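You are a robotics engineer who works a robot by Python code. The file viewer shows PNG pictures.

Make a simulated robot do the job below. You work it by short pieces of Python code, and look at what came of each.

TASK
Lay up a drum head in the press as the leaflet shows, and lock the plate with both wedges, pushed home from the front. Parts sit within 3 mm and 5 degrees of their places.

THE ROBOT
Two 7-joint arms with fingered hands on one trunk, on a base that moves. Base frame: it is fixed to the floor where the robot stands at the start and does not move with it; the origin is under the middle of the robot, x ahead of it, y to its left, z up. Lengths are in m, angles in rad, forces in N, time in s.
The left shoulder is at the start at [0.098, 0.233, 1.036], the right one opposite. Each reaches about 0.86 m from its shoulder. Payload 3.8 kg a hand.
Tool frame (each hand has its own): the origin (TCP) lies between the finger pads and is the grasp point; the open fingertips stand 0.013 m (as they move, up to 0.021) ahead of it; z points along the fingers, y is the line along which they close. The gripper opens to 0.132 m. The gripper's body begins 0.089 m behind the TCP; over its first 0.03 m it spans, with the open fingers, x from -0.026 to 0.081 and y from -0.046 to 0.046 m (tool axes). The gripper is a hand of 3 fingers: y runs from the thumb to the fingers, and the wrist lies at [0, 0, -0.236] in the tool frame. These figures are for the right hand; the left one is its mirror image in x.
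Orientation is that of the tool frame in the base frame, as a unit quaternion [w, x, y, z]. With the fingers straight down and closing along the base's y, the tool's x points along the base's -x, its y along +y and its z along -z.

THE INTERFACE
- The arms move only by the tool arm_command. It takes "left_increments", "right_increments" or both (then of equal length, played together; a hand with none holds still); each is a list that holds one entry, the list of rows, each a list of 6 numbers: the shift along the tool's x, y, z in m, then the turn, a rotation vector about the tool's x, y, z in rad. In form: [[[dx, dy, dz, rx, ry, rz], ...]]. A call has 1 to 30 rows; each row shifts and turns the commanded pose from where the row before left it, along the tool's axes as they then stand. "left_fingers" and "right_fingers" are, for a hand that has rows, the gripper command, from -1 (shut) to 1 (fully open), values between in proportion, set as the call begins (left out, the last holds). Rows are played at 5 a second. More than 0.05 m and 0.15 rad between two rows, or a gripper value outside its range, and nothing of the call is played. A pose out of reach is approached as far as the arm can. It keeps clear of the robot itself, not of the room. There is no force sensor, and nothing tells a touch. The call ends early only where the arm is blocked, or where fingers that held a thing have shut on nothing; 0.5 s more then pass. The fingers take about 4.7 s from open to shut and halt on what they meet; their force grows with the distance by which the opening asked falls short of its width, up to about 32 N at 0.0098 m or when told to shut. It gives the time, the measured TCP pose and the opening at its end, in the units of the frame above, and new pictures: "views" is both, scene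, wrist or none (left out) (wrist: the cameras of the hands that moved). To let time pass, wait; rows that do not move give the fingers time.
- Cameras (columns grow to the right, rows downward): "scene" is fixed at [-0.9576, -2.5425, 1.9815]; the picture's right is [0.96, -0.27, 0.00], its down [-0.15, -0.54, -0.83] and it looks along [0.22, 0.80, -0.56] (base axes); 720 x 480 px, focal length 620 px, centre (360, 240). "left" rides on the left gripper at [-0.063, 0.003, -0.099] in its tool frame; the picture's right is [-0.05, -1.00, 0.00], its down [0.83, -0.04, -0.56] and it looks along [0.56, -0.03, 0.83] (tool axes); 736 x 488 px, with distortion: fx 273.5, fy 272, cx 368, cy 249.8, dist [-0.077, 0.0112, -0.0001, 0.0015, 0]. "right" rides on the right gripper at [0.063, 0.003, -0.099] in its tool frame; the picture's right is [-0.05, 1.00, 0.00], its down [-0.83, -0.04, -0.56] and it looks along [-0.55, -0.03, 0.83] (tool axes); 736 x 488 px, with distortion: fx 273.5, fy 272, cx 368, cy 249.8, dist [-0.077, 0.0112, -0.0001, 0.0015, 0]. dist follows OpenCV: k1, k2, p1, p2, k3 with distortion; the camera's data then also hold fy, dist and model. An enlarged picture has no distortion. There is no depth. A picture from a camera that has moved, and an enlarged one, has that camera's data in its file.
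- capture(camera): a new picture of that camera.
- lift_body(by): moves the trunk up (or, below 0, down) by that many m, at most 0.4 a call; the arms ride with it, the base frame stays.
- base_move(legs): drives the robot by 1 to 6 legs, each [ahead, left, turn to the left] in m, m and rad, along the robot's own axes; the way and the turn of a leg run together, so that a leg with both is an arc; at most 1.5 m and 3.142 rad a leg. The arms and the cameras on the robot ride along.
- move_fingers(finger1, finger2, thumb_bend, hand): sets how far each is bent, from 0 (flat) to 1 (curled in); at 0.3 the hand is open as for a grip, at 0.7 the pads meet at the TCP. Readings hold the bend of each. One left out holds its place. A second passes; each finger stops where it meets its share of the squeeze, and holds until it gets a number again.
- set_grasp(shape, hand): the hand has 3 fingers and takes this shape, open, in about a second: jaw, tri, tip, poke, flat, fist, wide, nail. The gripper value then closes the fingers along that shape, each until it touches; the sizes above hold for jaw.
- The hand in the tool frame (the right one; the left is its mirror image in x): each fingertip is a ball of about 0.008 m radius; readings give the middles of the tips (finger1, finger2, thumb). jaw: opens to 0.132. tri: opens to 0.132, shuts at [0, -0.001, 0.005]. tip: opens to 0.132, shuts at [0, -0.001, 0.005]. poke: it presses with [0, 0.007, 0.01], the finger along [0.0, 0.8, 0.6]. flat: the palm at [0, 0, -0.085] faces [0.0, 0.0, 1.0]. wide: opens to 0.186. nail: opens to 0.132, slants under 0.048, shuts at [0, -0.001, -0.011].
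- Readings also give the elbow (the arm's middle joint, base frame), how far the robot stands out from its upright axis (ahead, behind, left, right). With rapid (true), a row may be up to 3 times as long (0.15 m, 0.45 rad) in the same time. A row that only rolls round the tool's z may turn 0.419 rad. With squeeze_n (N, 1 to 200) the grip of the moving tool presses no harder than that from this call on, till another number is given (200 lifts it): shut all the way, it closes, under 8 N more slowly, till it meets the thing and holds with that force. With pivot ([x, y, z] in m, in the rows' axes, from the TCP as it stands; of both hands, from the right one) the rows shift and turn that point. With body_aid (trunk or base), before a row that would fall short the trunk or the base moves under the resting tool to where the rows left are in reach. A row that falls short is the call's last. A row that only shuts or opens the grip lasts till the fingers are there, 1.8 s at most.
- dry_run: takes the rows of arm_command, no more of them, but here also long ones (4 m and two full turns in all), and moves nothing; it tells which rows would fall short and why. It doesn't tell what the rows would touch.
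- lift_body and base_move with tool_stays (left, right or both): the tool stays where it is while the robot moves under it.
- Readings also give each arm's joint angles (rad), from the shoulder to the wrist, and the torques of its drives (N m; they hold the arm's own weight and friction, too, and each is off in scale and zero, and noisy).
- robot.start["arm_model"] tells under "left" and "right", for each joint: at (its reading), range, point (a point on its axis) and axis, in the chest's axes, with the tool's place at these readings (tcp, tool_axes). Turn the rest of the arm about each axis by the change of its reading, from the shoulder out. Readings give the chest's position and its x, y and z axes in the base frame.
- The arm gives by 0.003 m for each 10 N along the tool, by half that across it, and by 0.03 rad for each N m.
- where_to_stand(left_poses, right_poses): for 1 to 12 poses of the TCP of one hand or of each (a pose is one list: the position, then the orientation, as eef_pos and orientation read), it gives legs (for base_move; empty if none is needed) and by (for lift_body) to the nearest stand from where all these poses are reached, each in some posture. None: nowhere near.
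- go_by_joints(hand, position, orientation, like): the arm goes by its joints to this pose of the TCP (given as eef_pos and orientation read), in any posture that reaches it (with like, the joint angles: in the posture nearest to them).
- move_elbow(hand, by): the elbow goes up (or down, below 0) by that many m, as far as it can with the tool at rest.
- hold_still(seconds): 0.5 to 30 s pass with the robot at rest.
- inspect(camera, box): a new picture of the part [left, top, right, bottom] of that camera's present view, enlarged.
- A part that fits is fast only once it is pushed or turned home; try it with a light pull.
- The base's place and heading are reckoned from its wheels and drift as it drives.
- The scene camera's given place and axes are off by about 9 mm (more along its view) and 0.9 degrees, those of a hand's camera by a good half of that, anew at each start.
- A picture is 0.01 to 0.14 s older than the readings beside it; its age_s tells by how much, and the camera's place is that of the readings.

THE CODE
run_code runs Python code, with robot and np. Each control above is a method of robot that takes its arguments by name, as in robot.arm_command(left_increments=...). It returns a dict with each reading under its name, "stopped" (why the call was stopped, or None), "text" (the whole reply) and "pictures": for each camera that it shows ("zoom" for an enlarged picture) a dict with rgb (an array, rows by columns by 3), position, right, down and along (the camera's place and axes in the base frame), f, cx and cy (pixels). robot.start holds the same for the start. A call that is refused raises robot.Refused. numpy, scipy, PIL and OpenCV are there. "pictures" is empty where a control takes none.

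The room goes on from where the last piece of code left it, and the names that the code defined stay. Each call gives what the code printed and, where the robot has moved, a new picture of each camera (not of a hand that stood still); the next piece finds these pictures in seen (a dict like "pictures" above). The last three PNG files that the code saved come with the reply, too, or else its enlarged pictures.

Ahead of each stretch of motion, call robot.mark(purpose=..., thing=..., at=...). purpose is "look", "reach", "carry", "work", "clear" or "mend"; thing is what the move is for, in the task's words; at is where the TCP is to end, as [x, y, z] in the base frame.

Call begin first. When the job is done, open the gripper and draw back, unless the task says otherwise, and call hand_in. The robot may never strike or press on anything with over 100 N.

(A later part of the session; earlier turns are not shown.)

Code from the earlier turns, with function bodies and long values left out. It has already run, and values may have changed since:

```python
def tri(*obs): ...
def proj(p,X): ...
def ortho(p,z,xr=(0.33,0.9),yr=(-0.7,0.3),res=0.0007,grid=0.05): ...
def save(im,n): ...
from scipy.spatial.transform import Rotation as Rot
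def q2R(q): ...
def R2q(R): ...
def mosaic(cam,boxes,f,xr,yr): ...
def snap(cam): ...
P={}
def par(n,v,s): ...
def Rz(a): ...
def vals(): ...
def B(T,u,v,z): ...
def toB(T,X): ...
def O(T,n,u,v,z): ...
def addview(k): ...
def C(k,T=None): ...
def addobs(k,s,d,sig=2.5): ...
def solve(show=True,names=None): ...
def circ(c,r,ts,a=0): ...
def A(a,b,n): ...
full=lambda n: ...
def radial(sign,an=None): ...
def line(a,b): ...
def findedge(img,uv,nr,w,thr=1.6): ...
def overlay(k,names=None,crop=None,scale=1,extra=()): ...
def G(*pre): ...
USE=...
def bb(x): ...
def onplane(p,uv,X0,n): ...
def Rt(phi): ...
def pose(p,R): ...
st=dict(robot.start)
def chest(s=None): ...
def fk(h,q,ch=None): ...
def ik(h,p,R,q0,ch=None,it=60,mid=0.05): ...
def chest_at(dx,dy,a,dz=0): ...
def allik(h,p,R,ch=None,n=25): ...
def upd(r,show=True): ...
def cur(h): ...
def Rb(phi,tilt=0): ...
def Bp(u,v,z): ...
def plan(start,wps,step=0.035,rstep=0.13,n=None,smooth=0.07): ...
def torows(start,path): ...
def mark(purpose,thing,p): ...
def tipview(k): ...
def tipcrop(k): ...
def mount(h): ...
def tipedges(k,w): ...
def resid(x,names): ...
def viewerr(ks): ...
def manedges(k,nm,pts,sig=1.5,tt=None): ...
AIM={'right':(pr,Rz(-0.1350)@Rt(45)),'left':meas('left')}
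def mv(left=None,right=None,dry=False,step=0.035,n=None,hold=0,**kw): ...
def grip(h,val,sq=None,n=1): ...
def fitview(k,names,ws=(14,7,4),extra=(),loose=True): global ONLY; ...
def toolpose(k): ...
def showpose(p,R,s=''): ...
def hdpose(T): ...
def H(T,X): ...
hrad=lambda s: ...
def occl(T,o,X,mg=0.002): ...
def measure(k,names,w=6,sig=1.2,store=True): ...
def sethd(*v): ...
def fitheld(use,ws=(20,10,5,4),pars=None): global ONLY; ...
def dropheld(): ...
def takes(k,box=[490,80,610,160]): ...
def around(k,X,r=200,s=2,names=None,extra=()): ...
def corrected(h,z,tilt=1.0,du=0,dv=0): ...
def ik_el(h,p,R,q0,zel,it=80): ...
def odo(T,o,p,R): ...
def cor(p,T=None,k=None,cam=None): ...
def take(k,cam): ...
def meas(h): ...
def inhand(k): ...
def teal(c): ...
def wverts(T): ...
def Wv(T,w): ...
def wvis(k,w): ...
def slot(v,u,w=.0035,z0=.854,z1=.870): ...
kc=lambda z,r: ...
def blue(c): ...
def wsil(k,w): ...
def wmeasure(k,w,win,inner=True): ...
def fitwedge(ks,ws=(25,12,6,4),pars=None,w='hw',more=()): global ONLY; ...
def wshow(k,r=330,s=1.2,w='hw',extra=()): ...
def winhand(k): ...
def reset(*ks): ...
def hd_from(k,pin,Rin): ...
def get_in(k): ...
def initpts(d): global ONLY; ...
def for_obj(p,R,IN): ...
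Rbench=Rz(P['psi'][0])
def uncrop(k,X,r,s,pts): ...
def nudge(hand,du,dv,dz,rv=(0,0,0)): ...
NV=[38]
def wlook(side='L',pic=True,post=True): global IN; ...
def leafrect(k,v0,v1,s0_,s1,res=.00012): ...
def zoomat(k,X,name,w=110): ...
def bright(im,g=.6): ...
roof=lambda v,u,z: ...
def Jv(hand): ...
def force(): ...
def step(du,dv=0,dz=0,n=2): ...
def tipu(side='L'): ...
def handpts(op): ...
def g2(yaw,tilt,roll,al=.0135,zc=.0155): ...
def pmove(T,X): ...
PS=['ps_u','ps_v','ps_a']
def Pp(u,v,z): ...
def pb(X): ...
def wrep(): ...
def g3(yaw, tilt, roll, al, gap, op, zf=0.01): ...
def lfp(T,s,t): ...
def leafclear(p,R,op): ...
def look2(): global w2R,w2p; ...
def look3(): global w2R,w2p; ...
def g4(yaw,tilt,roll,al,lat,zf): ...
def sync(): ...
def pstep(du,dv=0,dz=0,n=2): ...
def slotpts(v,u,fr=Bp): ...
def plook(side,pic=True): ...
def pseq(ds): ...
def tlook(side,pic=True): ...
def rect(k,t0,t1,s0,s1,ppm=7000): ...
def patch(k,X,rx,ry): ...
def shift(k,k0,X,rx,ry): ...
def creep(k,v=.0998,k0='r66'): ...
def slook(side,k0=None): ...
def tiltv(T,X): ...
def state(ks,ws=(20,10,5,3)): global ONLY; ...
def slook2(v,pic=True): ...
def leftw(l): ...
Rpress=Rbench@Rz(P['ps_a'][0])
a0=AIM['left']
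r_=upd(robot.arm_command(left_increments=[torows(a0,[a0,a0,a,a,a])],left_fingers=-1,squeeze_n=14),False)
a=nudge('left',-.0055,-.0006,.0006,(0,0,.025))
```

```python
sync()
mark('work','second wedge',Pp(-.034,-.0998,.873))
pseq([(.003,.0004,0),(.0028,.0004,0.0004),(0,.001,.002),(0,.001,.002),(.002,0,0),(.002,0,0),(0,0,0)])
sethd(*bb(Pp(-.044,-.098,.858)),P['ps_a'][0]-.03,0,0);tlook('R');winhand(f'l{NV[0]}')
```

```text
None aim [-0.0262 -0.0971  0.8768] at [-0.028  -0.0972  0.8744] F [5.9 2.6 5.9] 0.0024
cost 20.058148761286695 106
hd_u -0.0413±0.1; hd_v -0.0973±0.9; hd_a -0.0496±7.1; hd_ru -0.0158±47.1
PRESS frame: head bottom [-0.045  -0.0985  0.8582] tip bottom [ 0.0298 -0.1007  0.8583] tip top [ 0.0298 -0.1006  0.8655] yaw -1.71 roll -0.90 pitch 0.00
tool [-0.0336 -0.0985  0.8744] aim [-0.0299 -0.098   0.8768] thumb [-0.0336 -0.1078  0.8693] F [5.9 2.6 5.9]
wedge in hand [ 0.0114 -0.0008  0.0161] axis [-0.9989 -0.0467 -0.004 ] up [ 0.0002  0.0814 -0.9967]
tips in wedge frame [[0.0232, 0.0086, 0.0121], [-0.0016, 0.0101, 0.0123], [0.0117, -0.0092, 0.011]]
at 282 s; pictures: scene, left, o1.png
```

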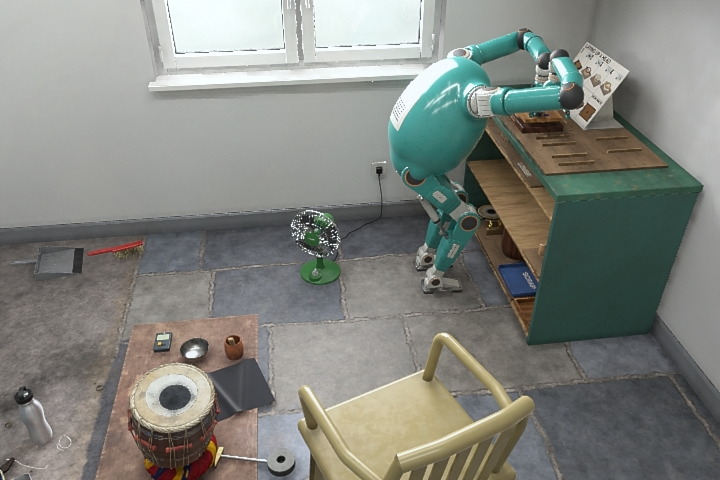

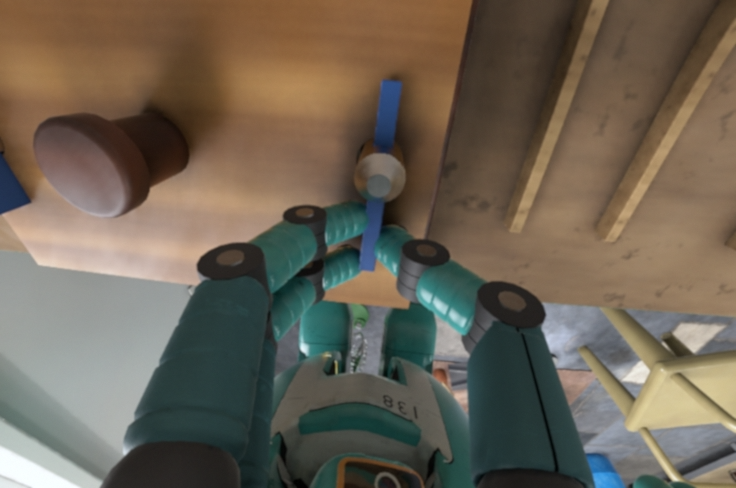

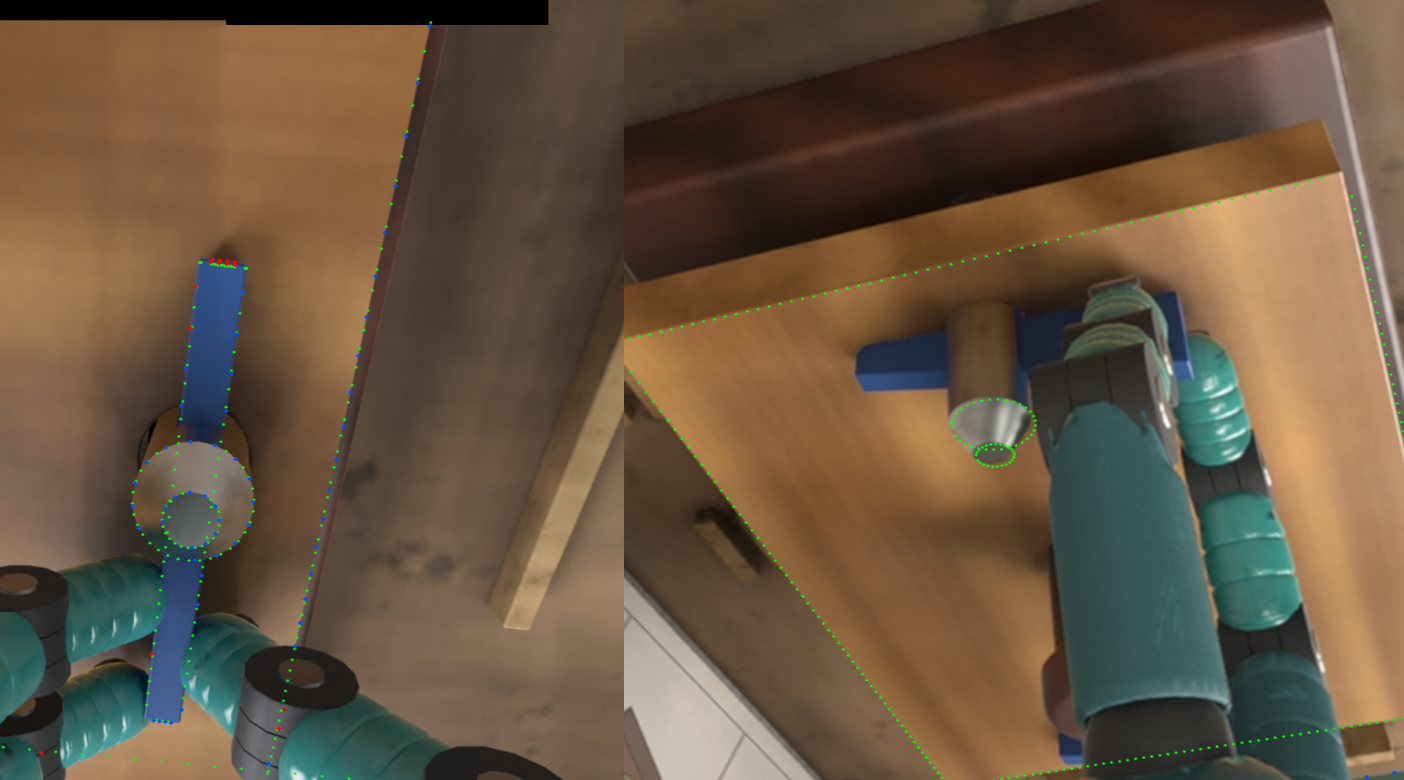

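```python
pseq([(0,-.001,-.002),(-.001,-.0008,-.0018)])
sethd(*bb(Pp(-.043,-.0995,.858)),P['ps_a'][0]-.01,0,0);tlook('R');winhand(f'l{NV[0]}')
```

```text
None aim [-0.0272 -0.0989  0.873 ] at [-0.0258 -0.0975  0.8733] F [0.1 0.3 1.1] 0.0024
cost 15.306130433790976 103
hd_u -0.0390±0.1; hd_v -0.0974±0.9; hd_a -0.0503±7.1; hd_ru -0.0212±47.4
PRESS frame: head bottom [-0.0427 -0.0986  0.8582] tip bottom [ 0.0321 -0.1009  0.8583] tip top [ 0.0321 -0.1007  0.8655] yaw -1.75 roll -1.21 pitch 0.00
tool [-0.0321 -0.0987  0.8735] aim [-0.0309 -0.0998  0.873 ] thumb [-0.032  -0.108   0.8685] F [0.1 0.3 1.1]
wedge in hand [ 0.0106 -0.0007  0.0152] axis [-0.9988 -0.049  -0.0015] up [-0.0028  0.0872 -0.9962]
tips in wedge frame [[0.0224, 0.0085, 0.0113], [-0.0024, 0.0099, 0.0115], [0.011, -0.0093, 0.0101]]
at 282 s; pictures: scene, o1.png
```

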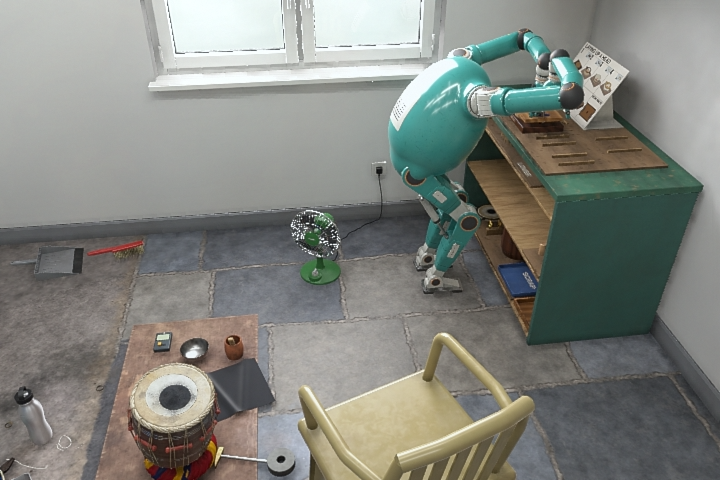

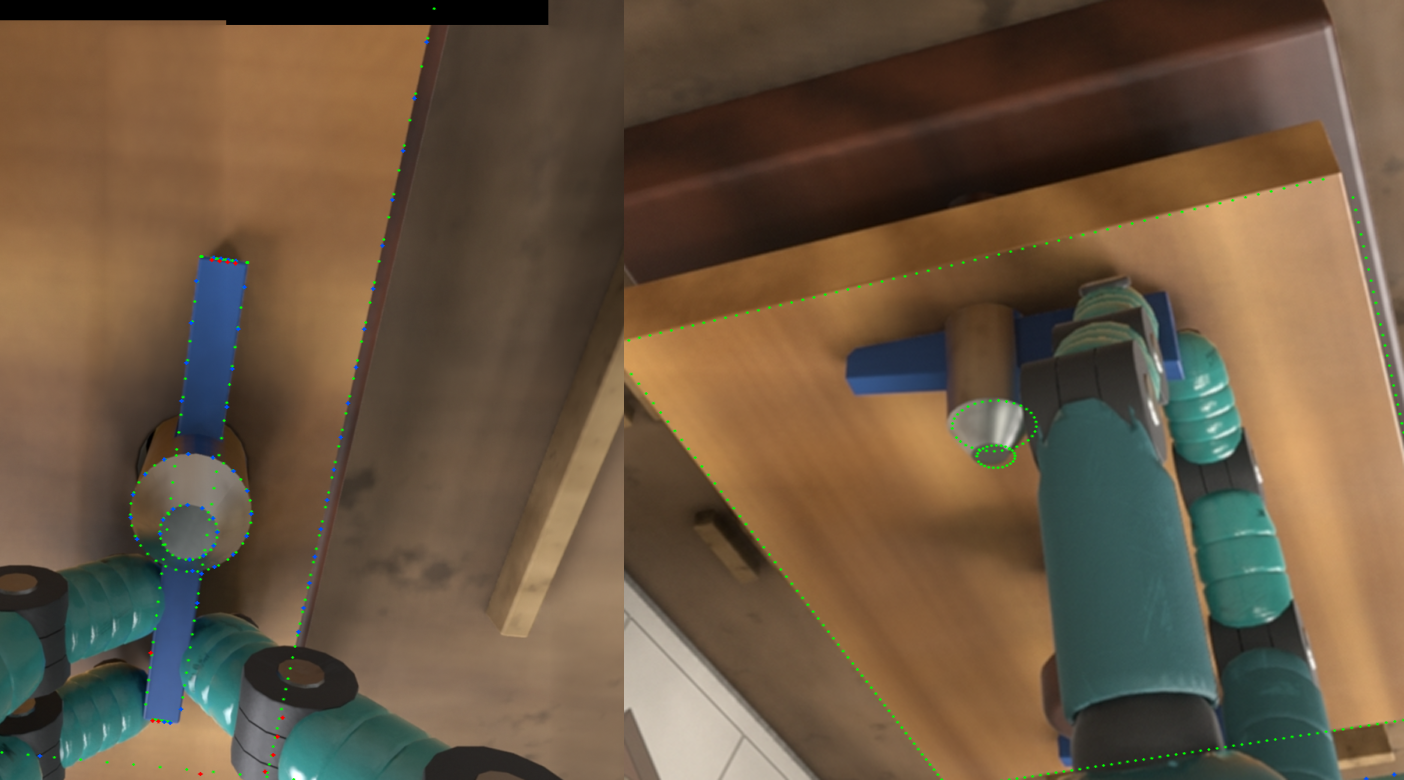

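```python
mark('work','second wedge',Pp(-.033,-.0998,.8725))
pseq([(-.001,-.0005,-.0003),(-.001,-.0004,-.0003)])
sethd(*bb(Pp(-.0435,-.0997,.858)),P['ps_a'][0]-.005,0,0);tlook('R');winhand(f'l{NV[0]}')
```

```text
None aim [-0.0292 -0.0997  0.8724] at [-0.0285 -0.0988  0.8722] F [-1.  -1.   0.3] 0.0025
cost 12.95597889080399 97
hd_u -0.0397±0.1; hd_v -0.0984±0.9; hd_a -0.0317±7.2; hd_ru 0.0022±48.1
PRESS frame: head bottom [-0.0434 -0.0995  0.8582] tip bottom [ 0.0314 -0.1004  0.8582] tip top [ 0.0314 -0.1005  0.8655] yaw -0.68 roll 0.13 pitch 0.00
tool [-0.0332 -0.1     0.8721] aim [-0.0329 -0.1007  0.8724] thumb [-0.0331 -0.1093  0.8671] F [-1.  -1.   0.3]
wedge in hand [ 0.0103 -0.0003  0.0139] axis [-0.9995 -0.0322  0.0036] up [-0.0056  0.0638 -0.9979]
tips in wedge frame [[0.0216, 0.0092, 0.0096], [-0.0014, 0.0085, 0.0092], [0.0104, -0.0096, 0.0089]]
at 283 s; pictures: scene, o1.png
```

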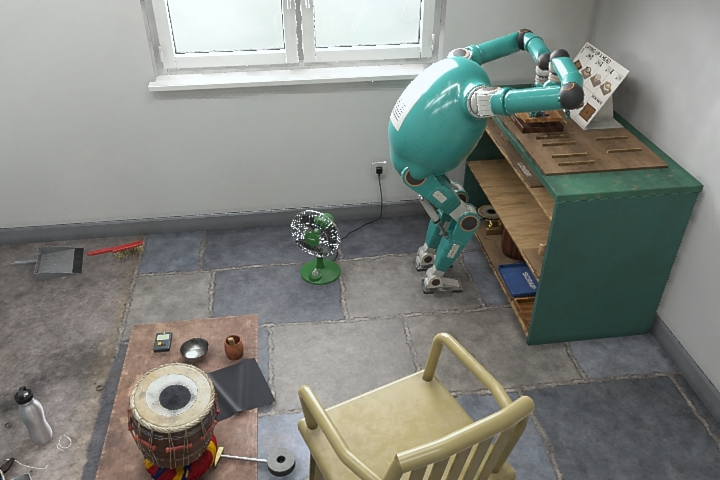

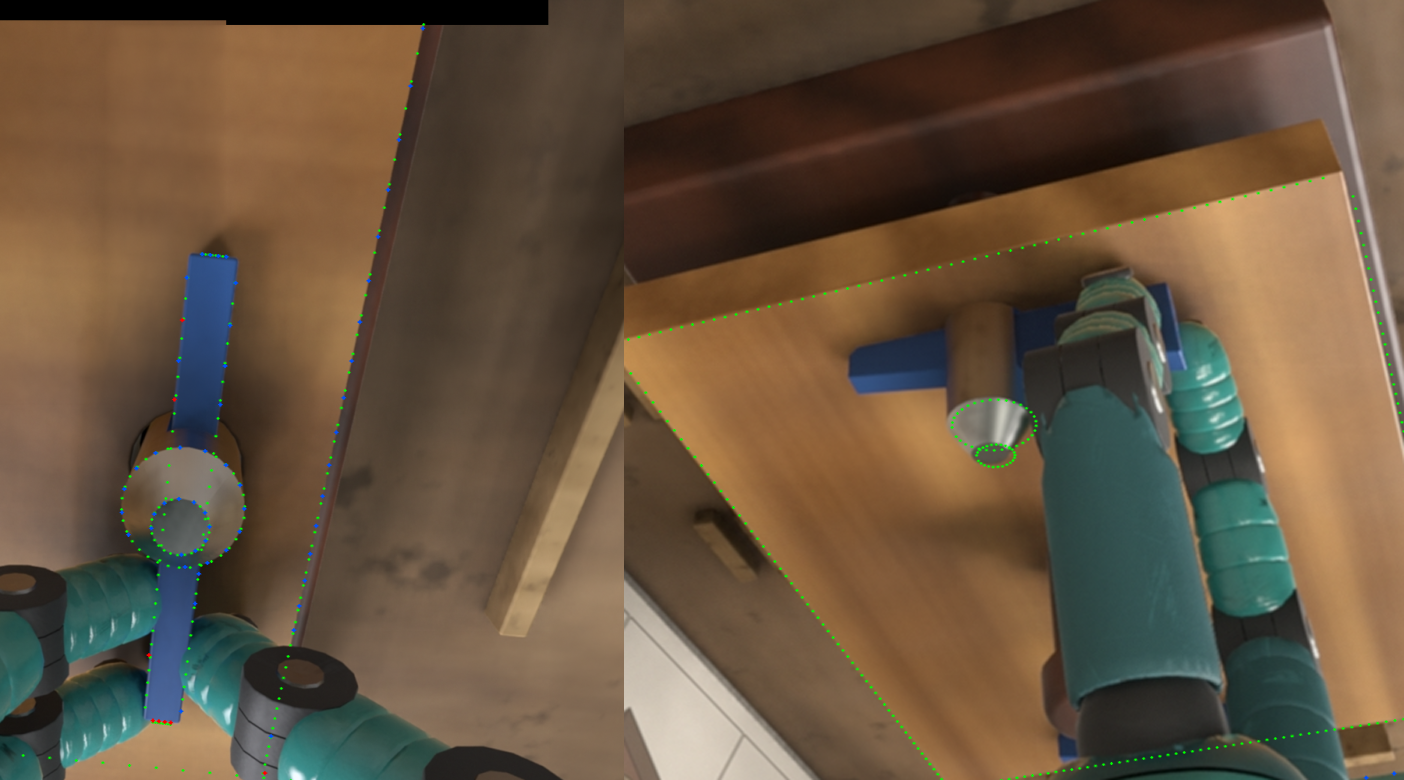

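```python
sync()
a0=AIM['left'];a1=nudge('left',0,0,.001);a2=nudge('left',-.0005,0,.004)
mark('clear','second wedge',a2[0])
r_=upd(robot.arm_command(left_increments=[torows(a0,[a0,a0,a1,a2])],left_fingers=0.021/0.093-1),False);AIM['left']=a2
print(r_['stopped'],st['left_width']);tlook('R')
```

```text
None 0.0208
cost 16.428513547934326 110
hd_u -0.0405±0.0; hd_v -0.0993±0.9; hd_a -0.0067±7.1; hd_ru 0.0092±48.2
PRESS frame: head bottom [-0.0442 -0.1005  0.8582] tip bottom [ 0.0306 -0.0995  0.8582] tip top [ 0.0306 -0.0996  0.8655] yaw 0.75 roll 0.53 pitch 0.00
tool [-0.0352 -0.1004  0.8756] aim [-0.0337 -0.1     0.8761] thumb [-0.0346 -0.1205  0.8701] F [0.1 0.7 4. ]
at 285 s; pictures: scene, left, o1.png
```

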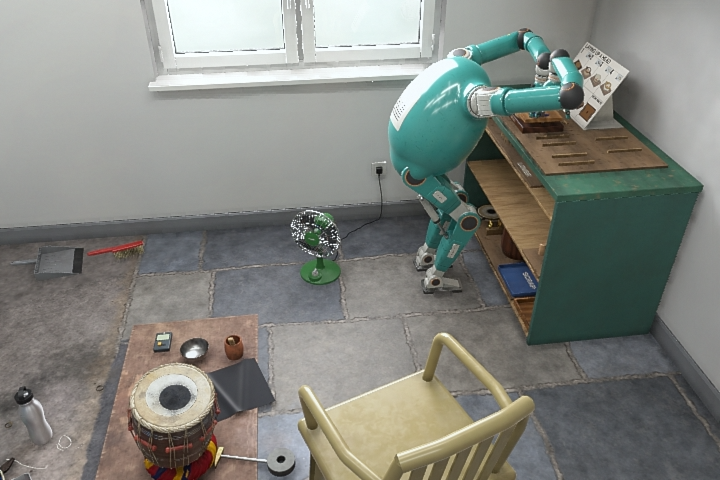

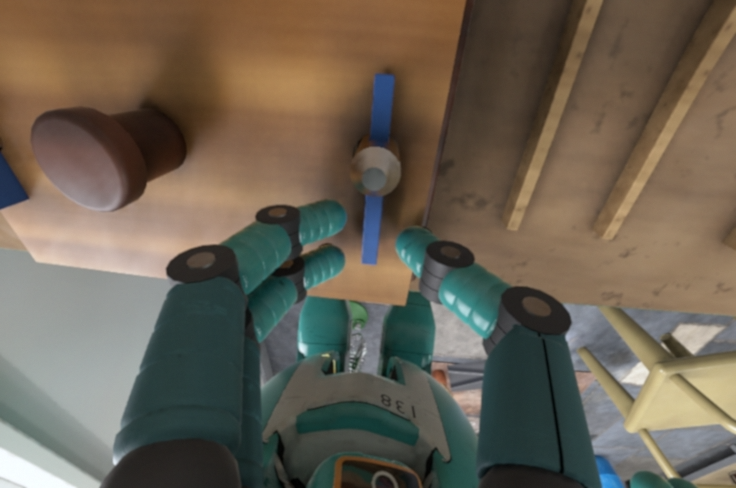

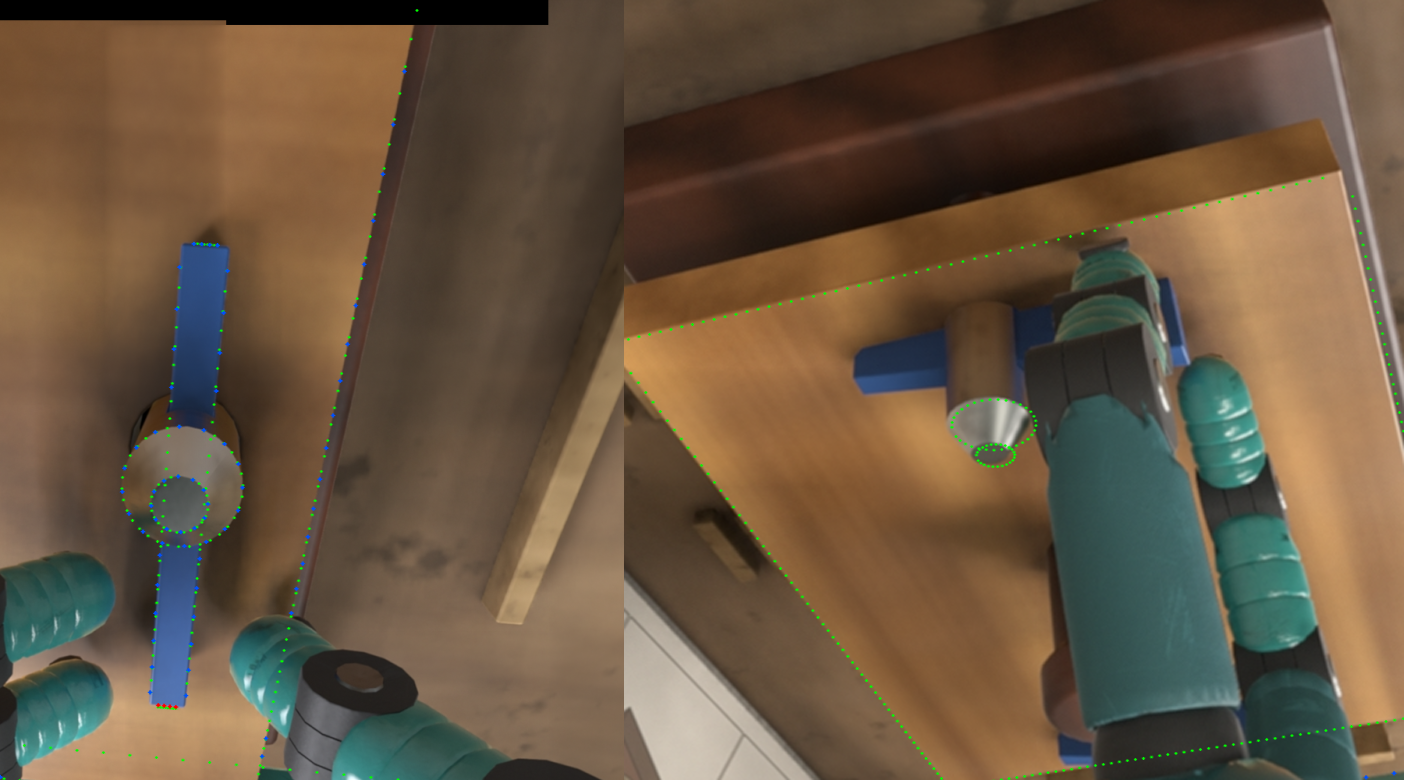

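```python
sync();Rc=Rpress@Rot.from_euler('x',4,degrees=True).as_matrix()@Rt(1.2)
way=[(Pp(-.038,-.098,.915),Rc,.018),(Pp(-.042,0,.93),Rc,.035),(Pp(-.034,.097,.918),Rc,.035),(Pp(-.032,.1,.882),Rc,.014)]
mark('reach','left wedge',Pp(-.027,.1,.8745))
mv(left=way)
P['ps_a'][0]=-.0165
sethd(*bb(Pp(-.037,.0996,.858)),P['ps_a'][0]+.006,0,0);tlook('L');winhand(f'l{NV[0]}')
```

```text
stopped: None clock 287.8
left B [-0.0225  0.0986  0.8837] yaw-ps 0.68 z [-0.0056  0.0758 -0.9971] w 0.0204 [0.64, 0.64, 0.64] q [2.114, 1.4, -1.241, 2.258, -1.286, 1.653, -0.209]
right B [-0.0432 -0.2743  0.9388] yaw-ps 72.79 z [ 0.0039 -0.0046 -1.    ] w 0.1319 [0.3, 0.3, 0.29] q [2.248, 1.388, -1.182, 2.257, -1.121, 1.667, 1.719]
base [0.0936, -0.1824, -0.14] chest [0.1441, -0.1896, 1.0263]
left 13 rows; err mm [1.  0.  1.7] mrad [ 6.1  6.1 12.4] elbow [-0.1117  0.3635  1.1085] tips [[-0.012, 0.0176, 0.0058], [0.0116, 0.0185, 0.0054], [-0.0002, -0.0204, 0.0041]]
cost 18.432817971947337 112
hd_u -0.0296±0.0; hd_v 0.1002±0.8; hd_a -0.0129±6.7; hd_ru -0.0002±45.6
PRESS frame: head bottom [-0.0369  0.0993  0.8582] tip bottom [0.0379 0.0996 0.8582] tip top [0.0379 0.0996 0.8655] yaw 0.21 roll -0.01 pitch 0.00
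tool [-0.0327  0.1001  0.8844] aim [-0.0317  0.1001  0.882 ] thumb [-0.032   0.0801  0.8788] F [ 0.5  0.  -6.2]
wedge in hand [ 0.0041 -0.0026  0.0261] axis [-0.9997 -0.0232 -0.0062] up [ 0.0045  0.074  -0.9973]
tips in wedge frame [[0.0158, 0.019, 0.0217], [-0.0078, 0.0193, 0.0223], [0.0049, -0.0193, 0.0206]]
at 288 s; pictures: scene, left, o1.png
```

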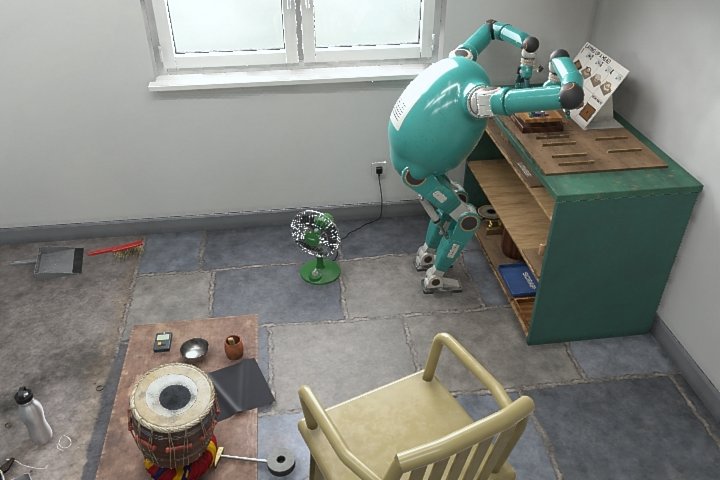

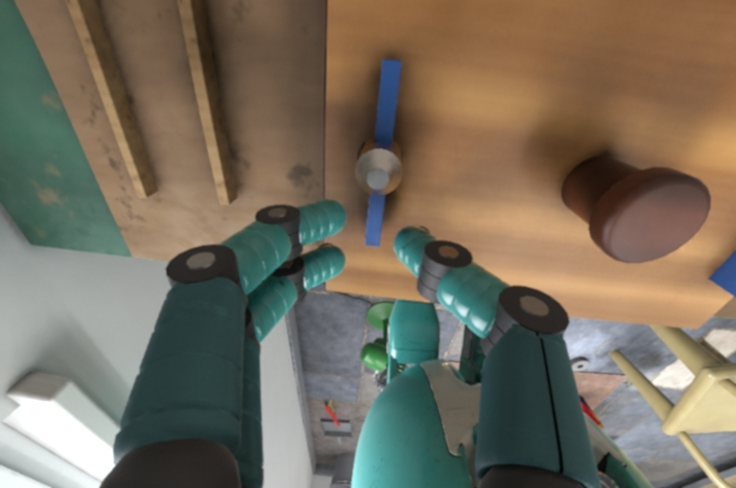

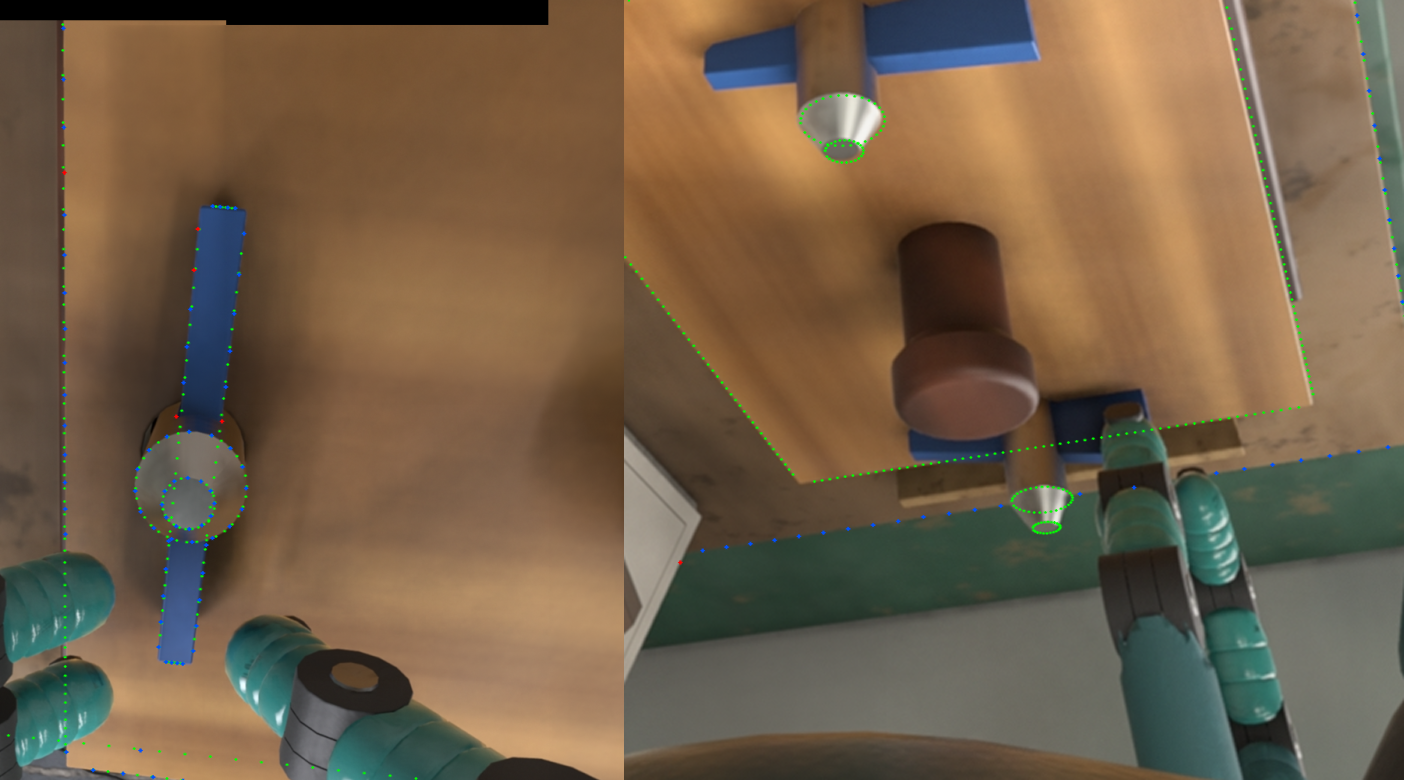

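```python
sync();Rpress=Rbench@Rz(P['ps_a'][0])
pseq([(.0015,0,-.003),(.0028,0,-.0045),(.0015,0,-.002)]);TQ0=np.array(st['left_joint torques'])
mark('work','left wedge',Pp(-.034,.1,.873))
a=nudge('left',0,0,-.0018);a0=AIM['left'];a1=nudge('left',0,0,-.0009)
r_=upd(robot.arm_command(left_increments=[torows(a0,[a0,a0,a1,a,a])],left_fingers=-1,squeeze_n=14),False);AIM['left']=a
print(r_['stopped'],st['left_width'],st['left_fingertips'],force())
pseq([(-.0015,0,0)]*2);P['hd_u'][0]-=.0015;tlook('L');winhand(f'l{NV[0]}')
```

```text
None aim [-0.0196  0.1008  0.8749] at [-0.0176  0.1005  0.8736] F [ 0.3  0.6 -6. ] 0.0204
None 0.0015 [[-0.0118, 0.0092, 0.0055], [0.0124, 0.0109, 0.0047], [0.0, -0.0086, 0.004]] [-0.1  0.2 -2.5]
None aim [-0.0226  0.1009  0.8731] at [-0.0189  0.1004  0.8746] F [-1.5  0.1 -2.8] 0.0015
cost 19.76822639696634 109
hd_u -0.0320±0.1; hd_v 0.1020±0.8; hd_a -0.0394±6.7; hd_ru 0.0036±44.0
PRESS frame: head bottom [-0.0393  0.101   0.8582] tip bottom [0.0355 0.0993 0.8582] tip top [0.0355 0.0993 0.8655] yaw -1.31 roll 0.20 pitch 0.00
tool [-0.0283  0.0994  0.874 ] aim [-0.0299  0.1001  0.8731] thumb [-0.0281  0.0912  0.8694] F [-1.5  0.1 -2.8]
wedge in hand [0.0109 0.0007 0.016 ] axis [-0.9987 -0.05   -0.0067] up [ 0.0032  0.0702 -0.9975]
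tips in wedge frame [[0.0223, 0.0089, 0.011], [-0.0019, 0.0093, 0.012], [0.0115, -0.0096, 0.0113]]
at 292 s; pictures: scene, left, o1.png
```

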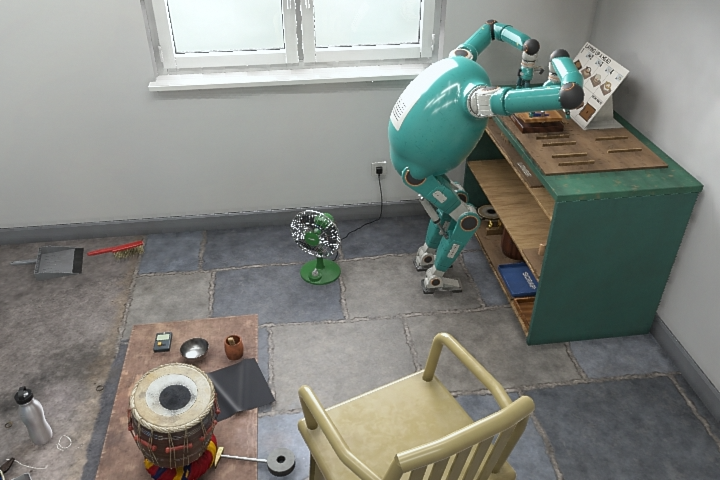

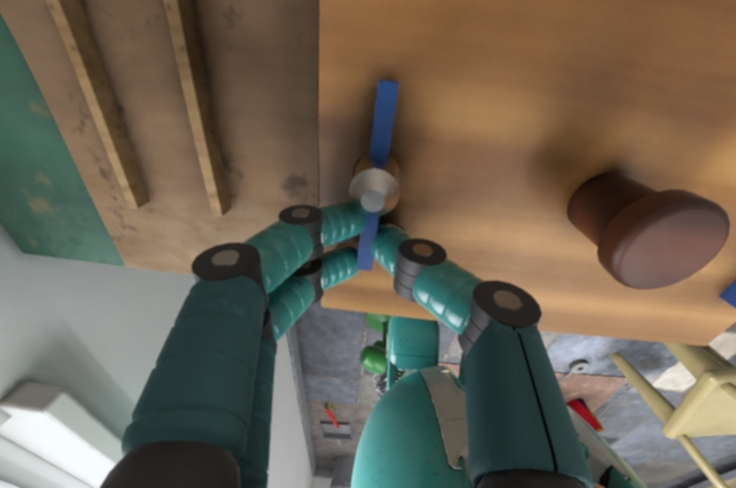

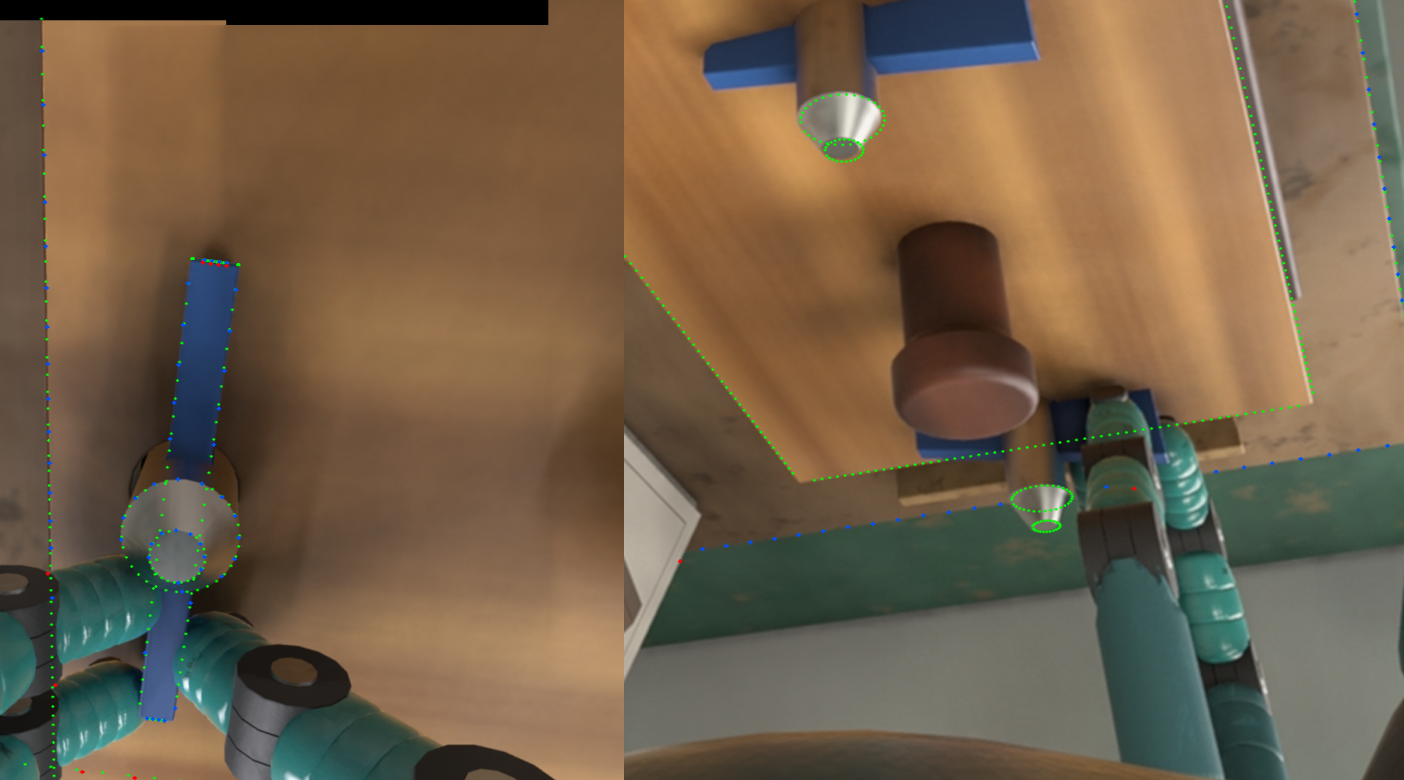

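```python
pseq([(-.0018,-.0004,.0003),(-.0018,-.0003,.0002)]);sethd(*bb(Pp(-.043,.1002,.858)),P['ps_a'][0]-.01,0,0);tlook('L');winhand(f'l{NV[0]}')
```

```text
None aim [-0.0262  0.1002  0.8736] at [-0.0239  0.0997  0.8744] F [-1.1 -0.1 -2.7] 0.0015
cost 12.34312564176327 103
hd_u -0.0355±0.0; hd_v 0.1012±0.8; hd_a -0.0300±6.7; hd_ru 0.0022±44.1
PRESS frame: head bottom [-0.0428  0.1002  0.8582] tip bottom [0.032  0.0992 0.8582] tip top [0.032  0.0992 0.8655] yaw -0.77 roll 0.13 pitch 0.00
tool [-0.0317  0.0987  0.8741] aim [-0.0335  0.0994  0.8736] thumb [-0.0315  0.0905  0.8695] F [-1.1 -0.1 -2.7]
wedge in hand [0.011  0.0006 0.0161] axis [-0.9991 -0.0416 -0.0058] up [ 0.0028  0.0713 -0.9974]
tips in wedge frame [[0.0219, 0.0098, 0.0112], [-0.0018, 0.0085, 0.0116], [0.0114, -0.0096, 0.0113]]
at 293 s; pictures: scene, left, o1.png
```

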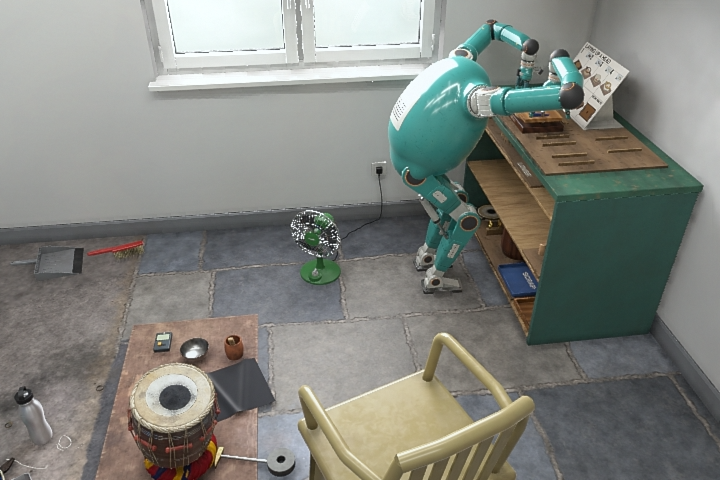

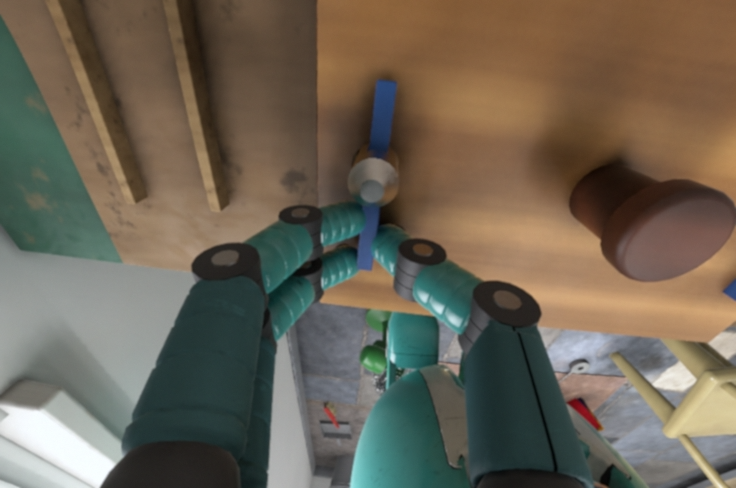

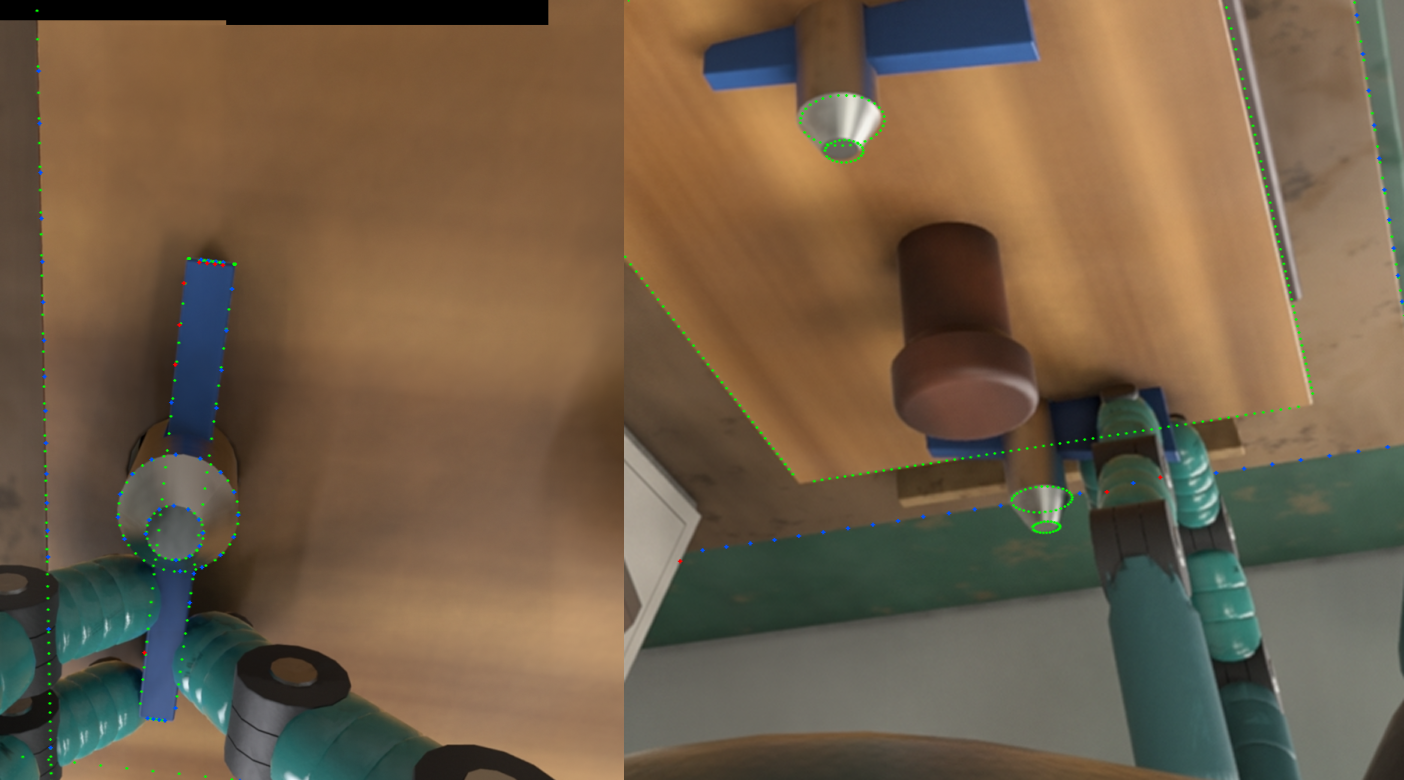

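```python
sync()
a0=AIM['left'];a1=nudge('left',-.0002,0,0);a2=nudge('left',-.0002,0,.001);a3=nudge('left',-.0005,0,.004)
mark('clear','left wedge',a3[0])
r_=upd(robot.arm_command(left_increments=[torows(a0,[a1,a1,a2,a3])],left_fingers=0.021/0.093-1),False);AIM['left']=a3
print(r_['stopped'],st['left_width']);tlook('L')
```

```text
None 0.0208
cost 16.205904525490684 109
hd_u -0.0361±0.0; hd_v 0.1015±0.8; hd_a -0.0287±6.6; hd_ru 0.0015±44.7
PRESS frame: head bottom [-0.0433  0.1005  0.8582] tip bottom [0.0315 0.0995 0.8582] tip top [0.0315 0.0995 0.8655] yaw -0.70 roll 0.09 pitch 0.00
tool [-0.034   0.0988  0.8755] aim [-0.0322  0.0987  0.8781] thumb [-0.0336  0.0802  0.8707] F [-0.4  0.   1. ]
at 295 s; pictures: scene, left, o1.png
```

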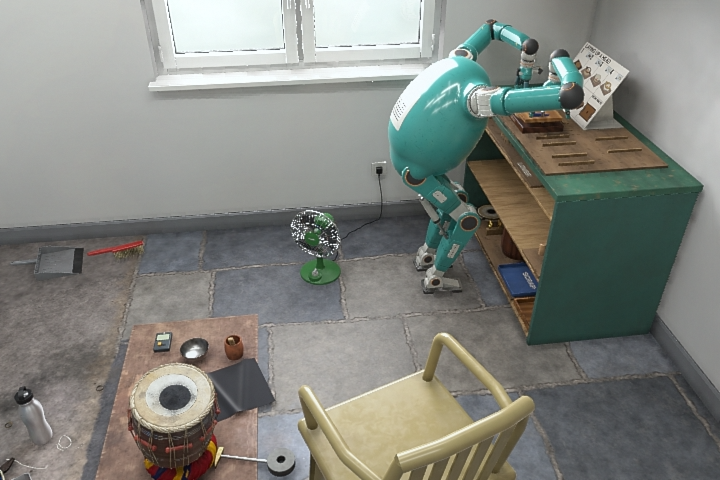

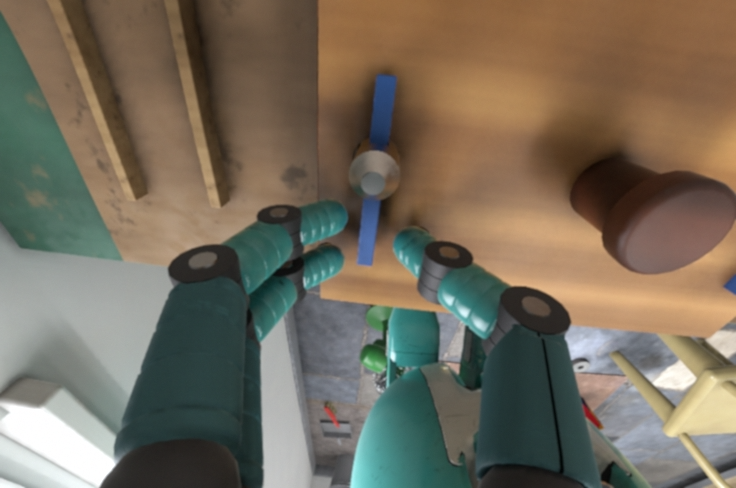

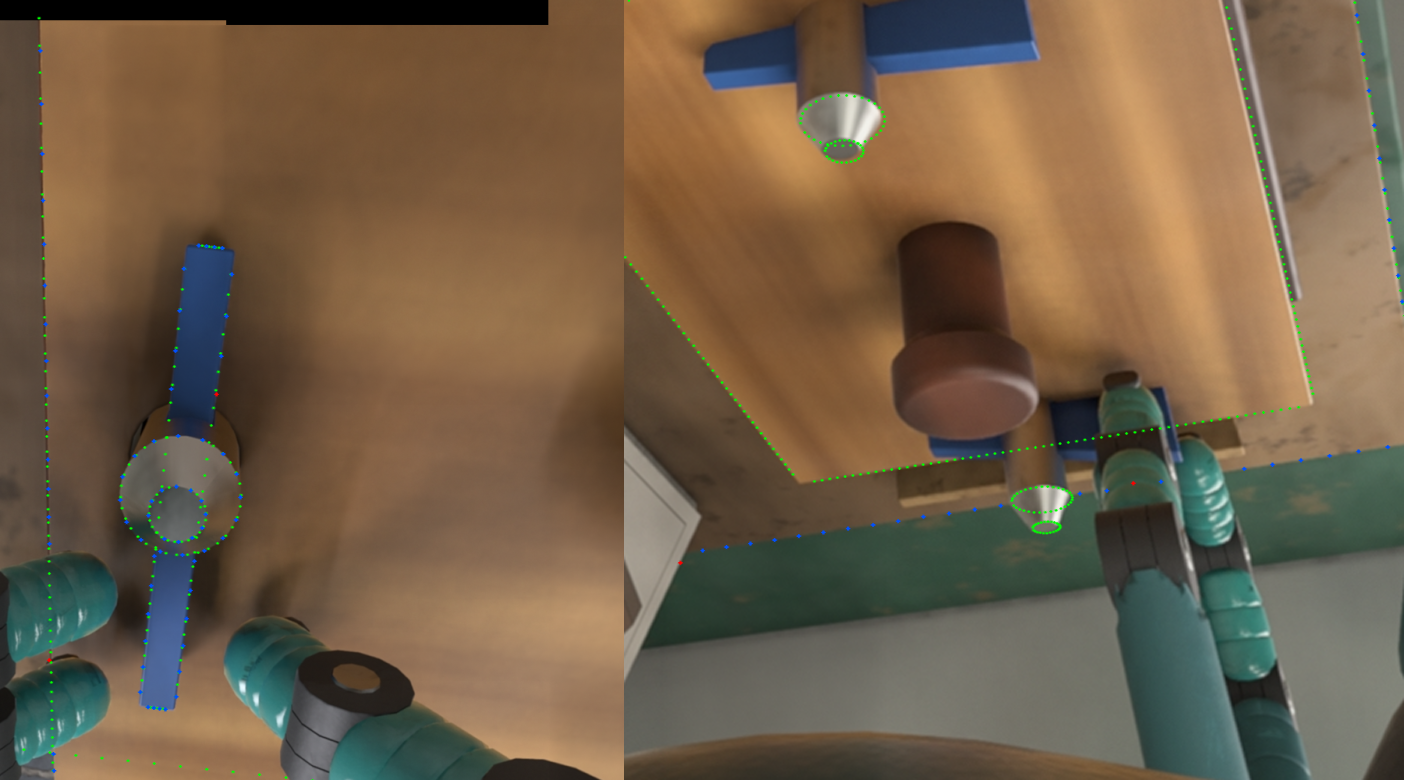

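```python
sync()
pe=Bp(-.055,.04,1.01);Re=Rbench@Rot.from_euler('y',-10,degrees=True).as_matrix()@Rt(0)
a=nudge('left',-.008,0,.05)
mark('clear','press',pe)
mv(left=[(a[0],a[1],.02),(pe,Re,.03)],left_fingers=0.10/0.093-1)
NV[0]+=1;l,r=f'l{NV[0]}',f'r{NV[0]}';take(l,'left');take(r,'right')
fitview(r,G('mat_l','mat_f'),(14,6));fitview(r,G('mat_l','mat_f','sp_r','sp_b','sp_f','topR','coneR','topL'),(14,7,4),PS)
fitview(l,G('mat_f','mat_l','sp_l','sp_r'),(24,12));fitview(l,G('mat_f','mat_l','sp_l','sp_r','top','cone'),(16,8,4));measure(l,['sp_f','sp_b'],5)
ONLY=[l,r];solve(True,[f'{k}_{a}{i}' for k in (l,r) for a in 'tr' for i in range(3)]+PS+['sp_u','sp_v','sp_z','sp_a','sp_t']);ONLY=None
ex=[]
for v in(.0998,-.0998):
    sethd(*bb(Pp(-.044,v,.858)),P['ps_a'][0],0,0);fitwedge([l],(10,6),['hd_u','hd_v','hd_a']);fitwedge([l,r],(6,4));wrep();ex.append(Wv(vals(),'hw'));dropheld()
c=proj(C(l),Pp(0,0,.858))[0]
save(overlay(l,USE[l],(c[0]-750,max(0,c[1]-400),c[0]+750,c[1]+480),1,ex),'o1')
save(around(r,Bp(0,0,.86),480,1,[],ex),'o2')
```

```text
stopped: None clock 296.8
left B [-0.0513  0.0391  1.0124] yaw-ps -0.37 z [ 0.1699 -0.0031 -0.9855] w 0.098 [0.4, 0.4, 0.41] q [2.442, 1.306, -1.091, 2.238, -1.065, 1.752, -0.017]
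right B [-0.0432 -0.2743  0.9388] yaw-ps 72.79 z [ 0.0039 -0.0046 -1.    ] w 0.1319 [0.3, 0.3, 0.29] q [2.25, 1.388, -1.18, 2.257, -1.119, 1.669, 1.719]
base [0.0936, -0.1824, -0.14] chest [0.1459, -0.1897, 1.0254]
left 9 rows; err mm [2.9 1.4 2.4] mrad [-2.   3.8 -4.5] elbow [-0.1089  0.3284  1.1723] tips [[-0.0121, 0.0585, 0.0057], [0.0132, 0.0582, 0.0046], [-0.0011, -0.059, 0.004]]
cost 35.69025089677093 399
ps_u 0.0063±0.2; ps_v 0.0000±0.3; ps_a -0.0168±0.7; sp_u -0.0009±0.1; sp_v 0.0007±0.1; sp_z 0.8569±0.2; sp_a 0.0019±0.8; sp_t 0.0031±1.6
cost 20.872467142614262 259
hd_u -0.0355±0.1; hd_v 0.1013±0.1; hd_a -0.0294±2.5
cost 36.05243816921603 464
hd_u -0.0355±0.1; hd_v 0.1011±0.2; hd_z 0.8580±0.2; hd_a -0.0280±2.8; hd_ru -0.0113±10.3; hd_rv -0.0015±4.5
PRESS frame: head bottom [-0.0435  0.1004  0.858 ] tip bottom [0.0313 0.0996 0.8581] tip top [0.0312 0.0996 0.8654] yaw -0.64 roll -0.65 pitch -0.09
cost 20.84045322335313 266
hd_u -0.0396±0.1; hd_v -0.0999±0.1; hd_a -0.0038±2.6
cost 37.551696405629876 491
hd_u -0.0396±0.1; hd_v -0.0999±0.1; hd_z 0.8579±0.1; hd_a -0.0025±2.5; hd_ru -0.0009±11.3; hd_rv -0.0011±2.6
PRESS frame: head bottom [-0.0442 -0.1007  0.8579] tip bottom [ 0.0306 -0.0996  0.858 ] tip top [ 0.0306 -0.0996  0.8653] yaw 0.82 roll -0.05 pitch -0.06
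at 297 s; pictures: scene, left, o1.png, o2.png
```

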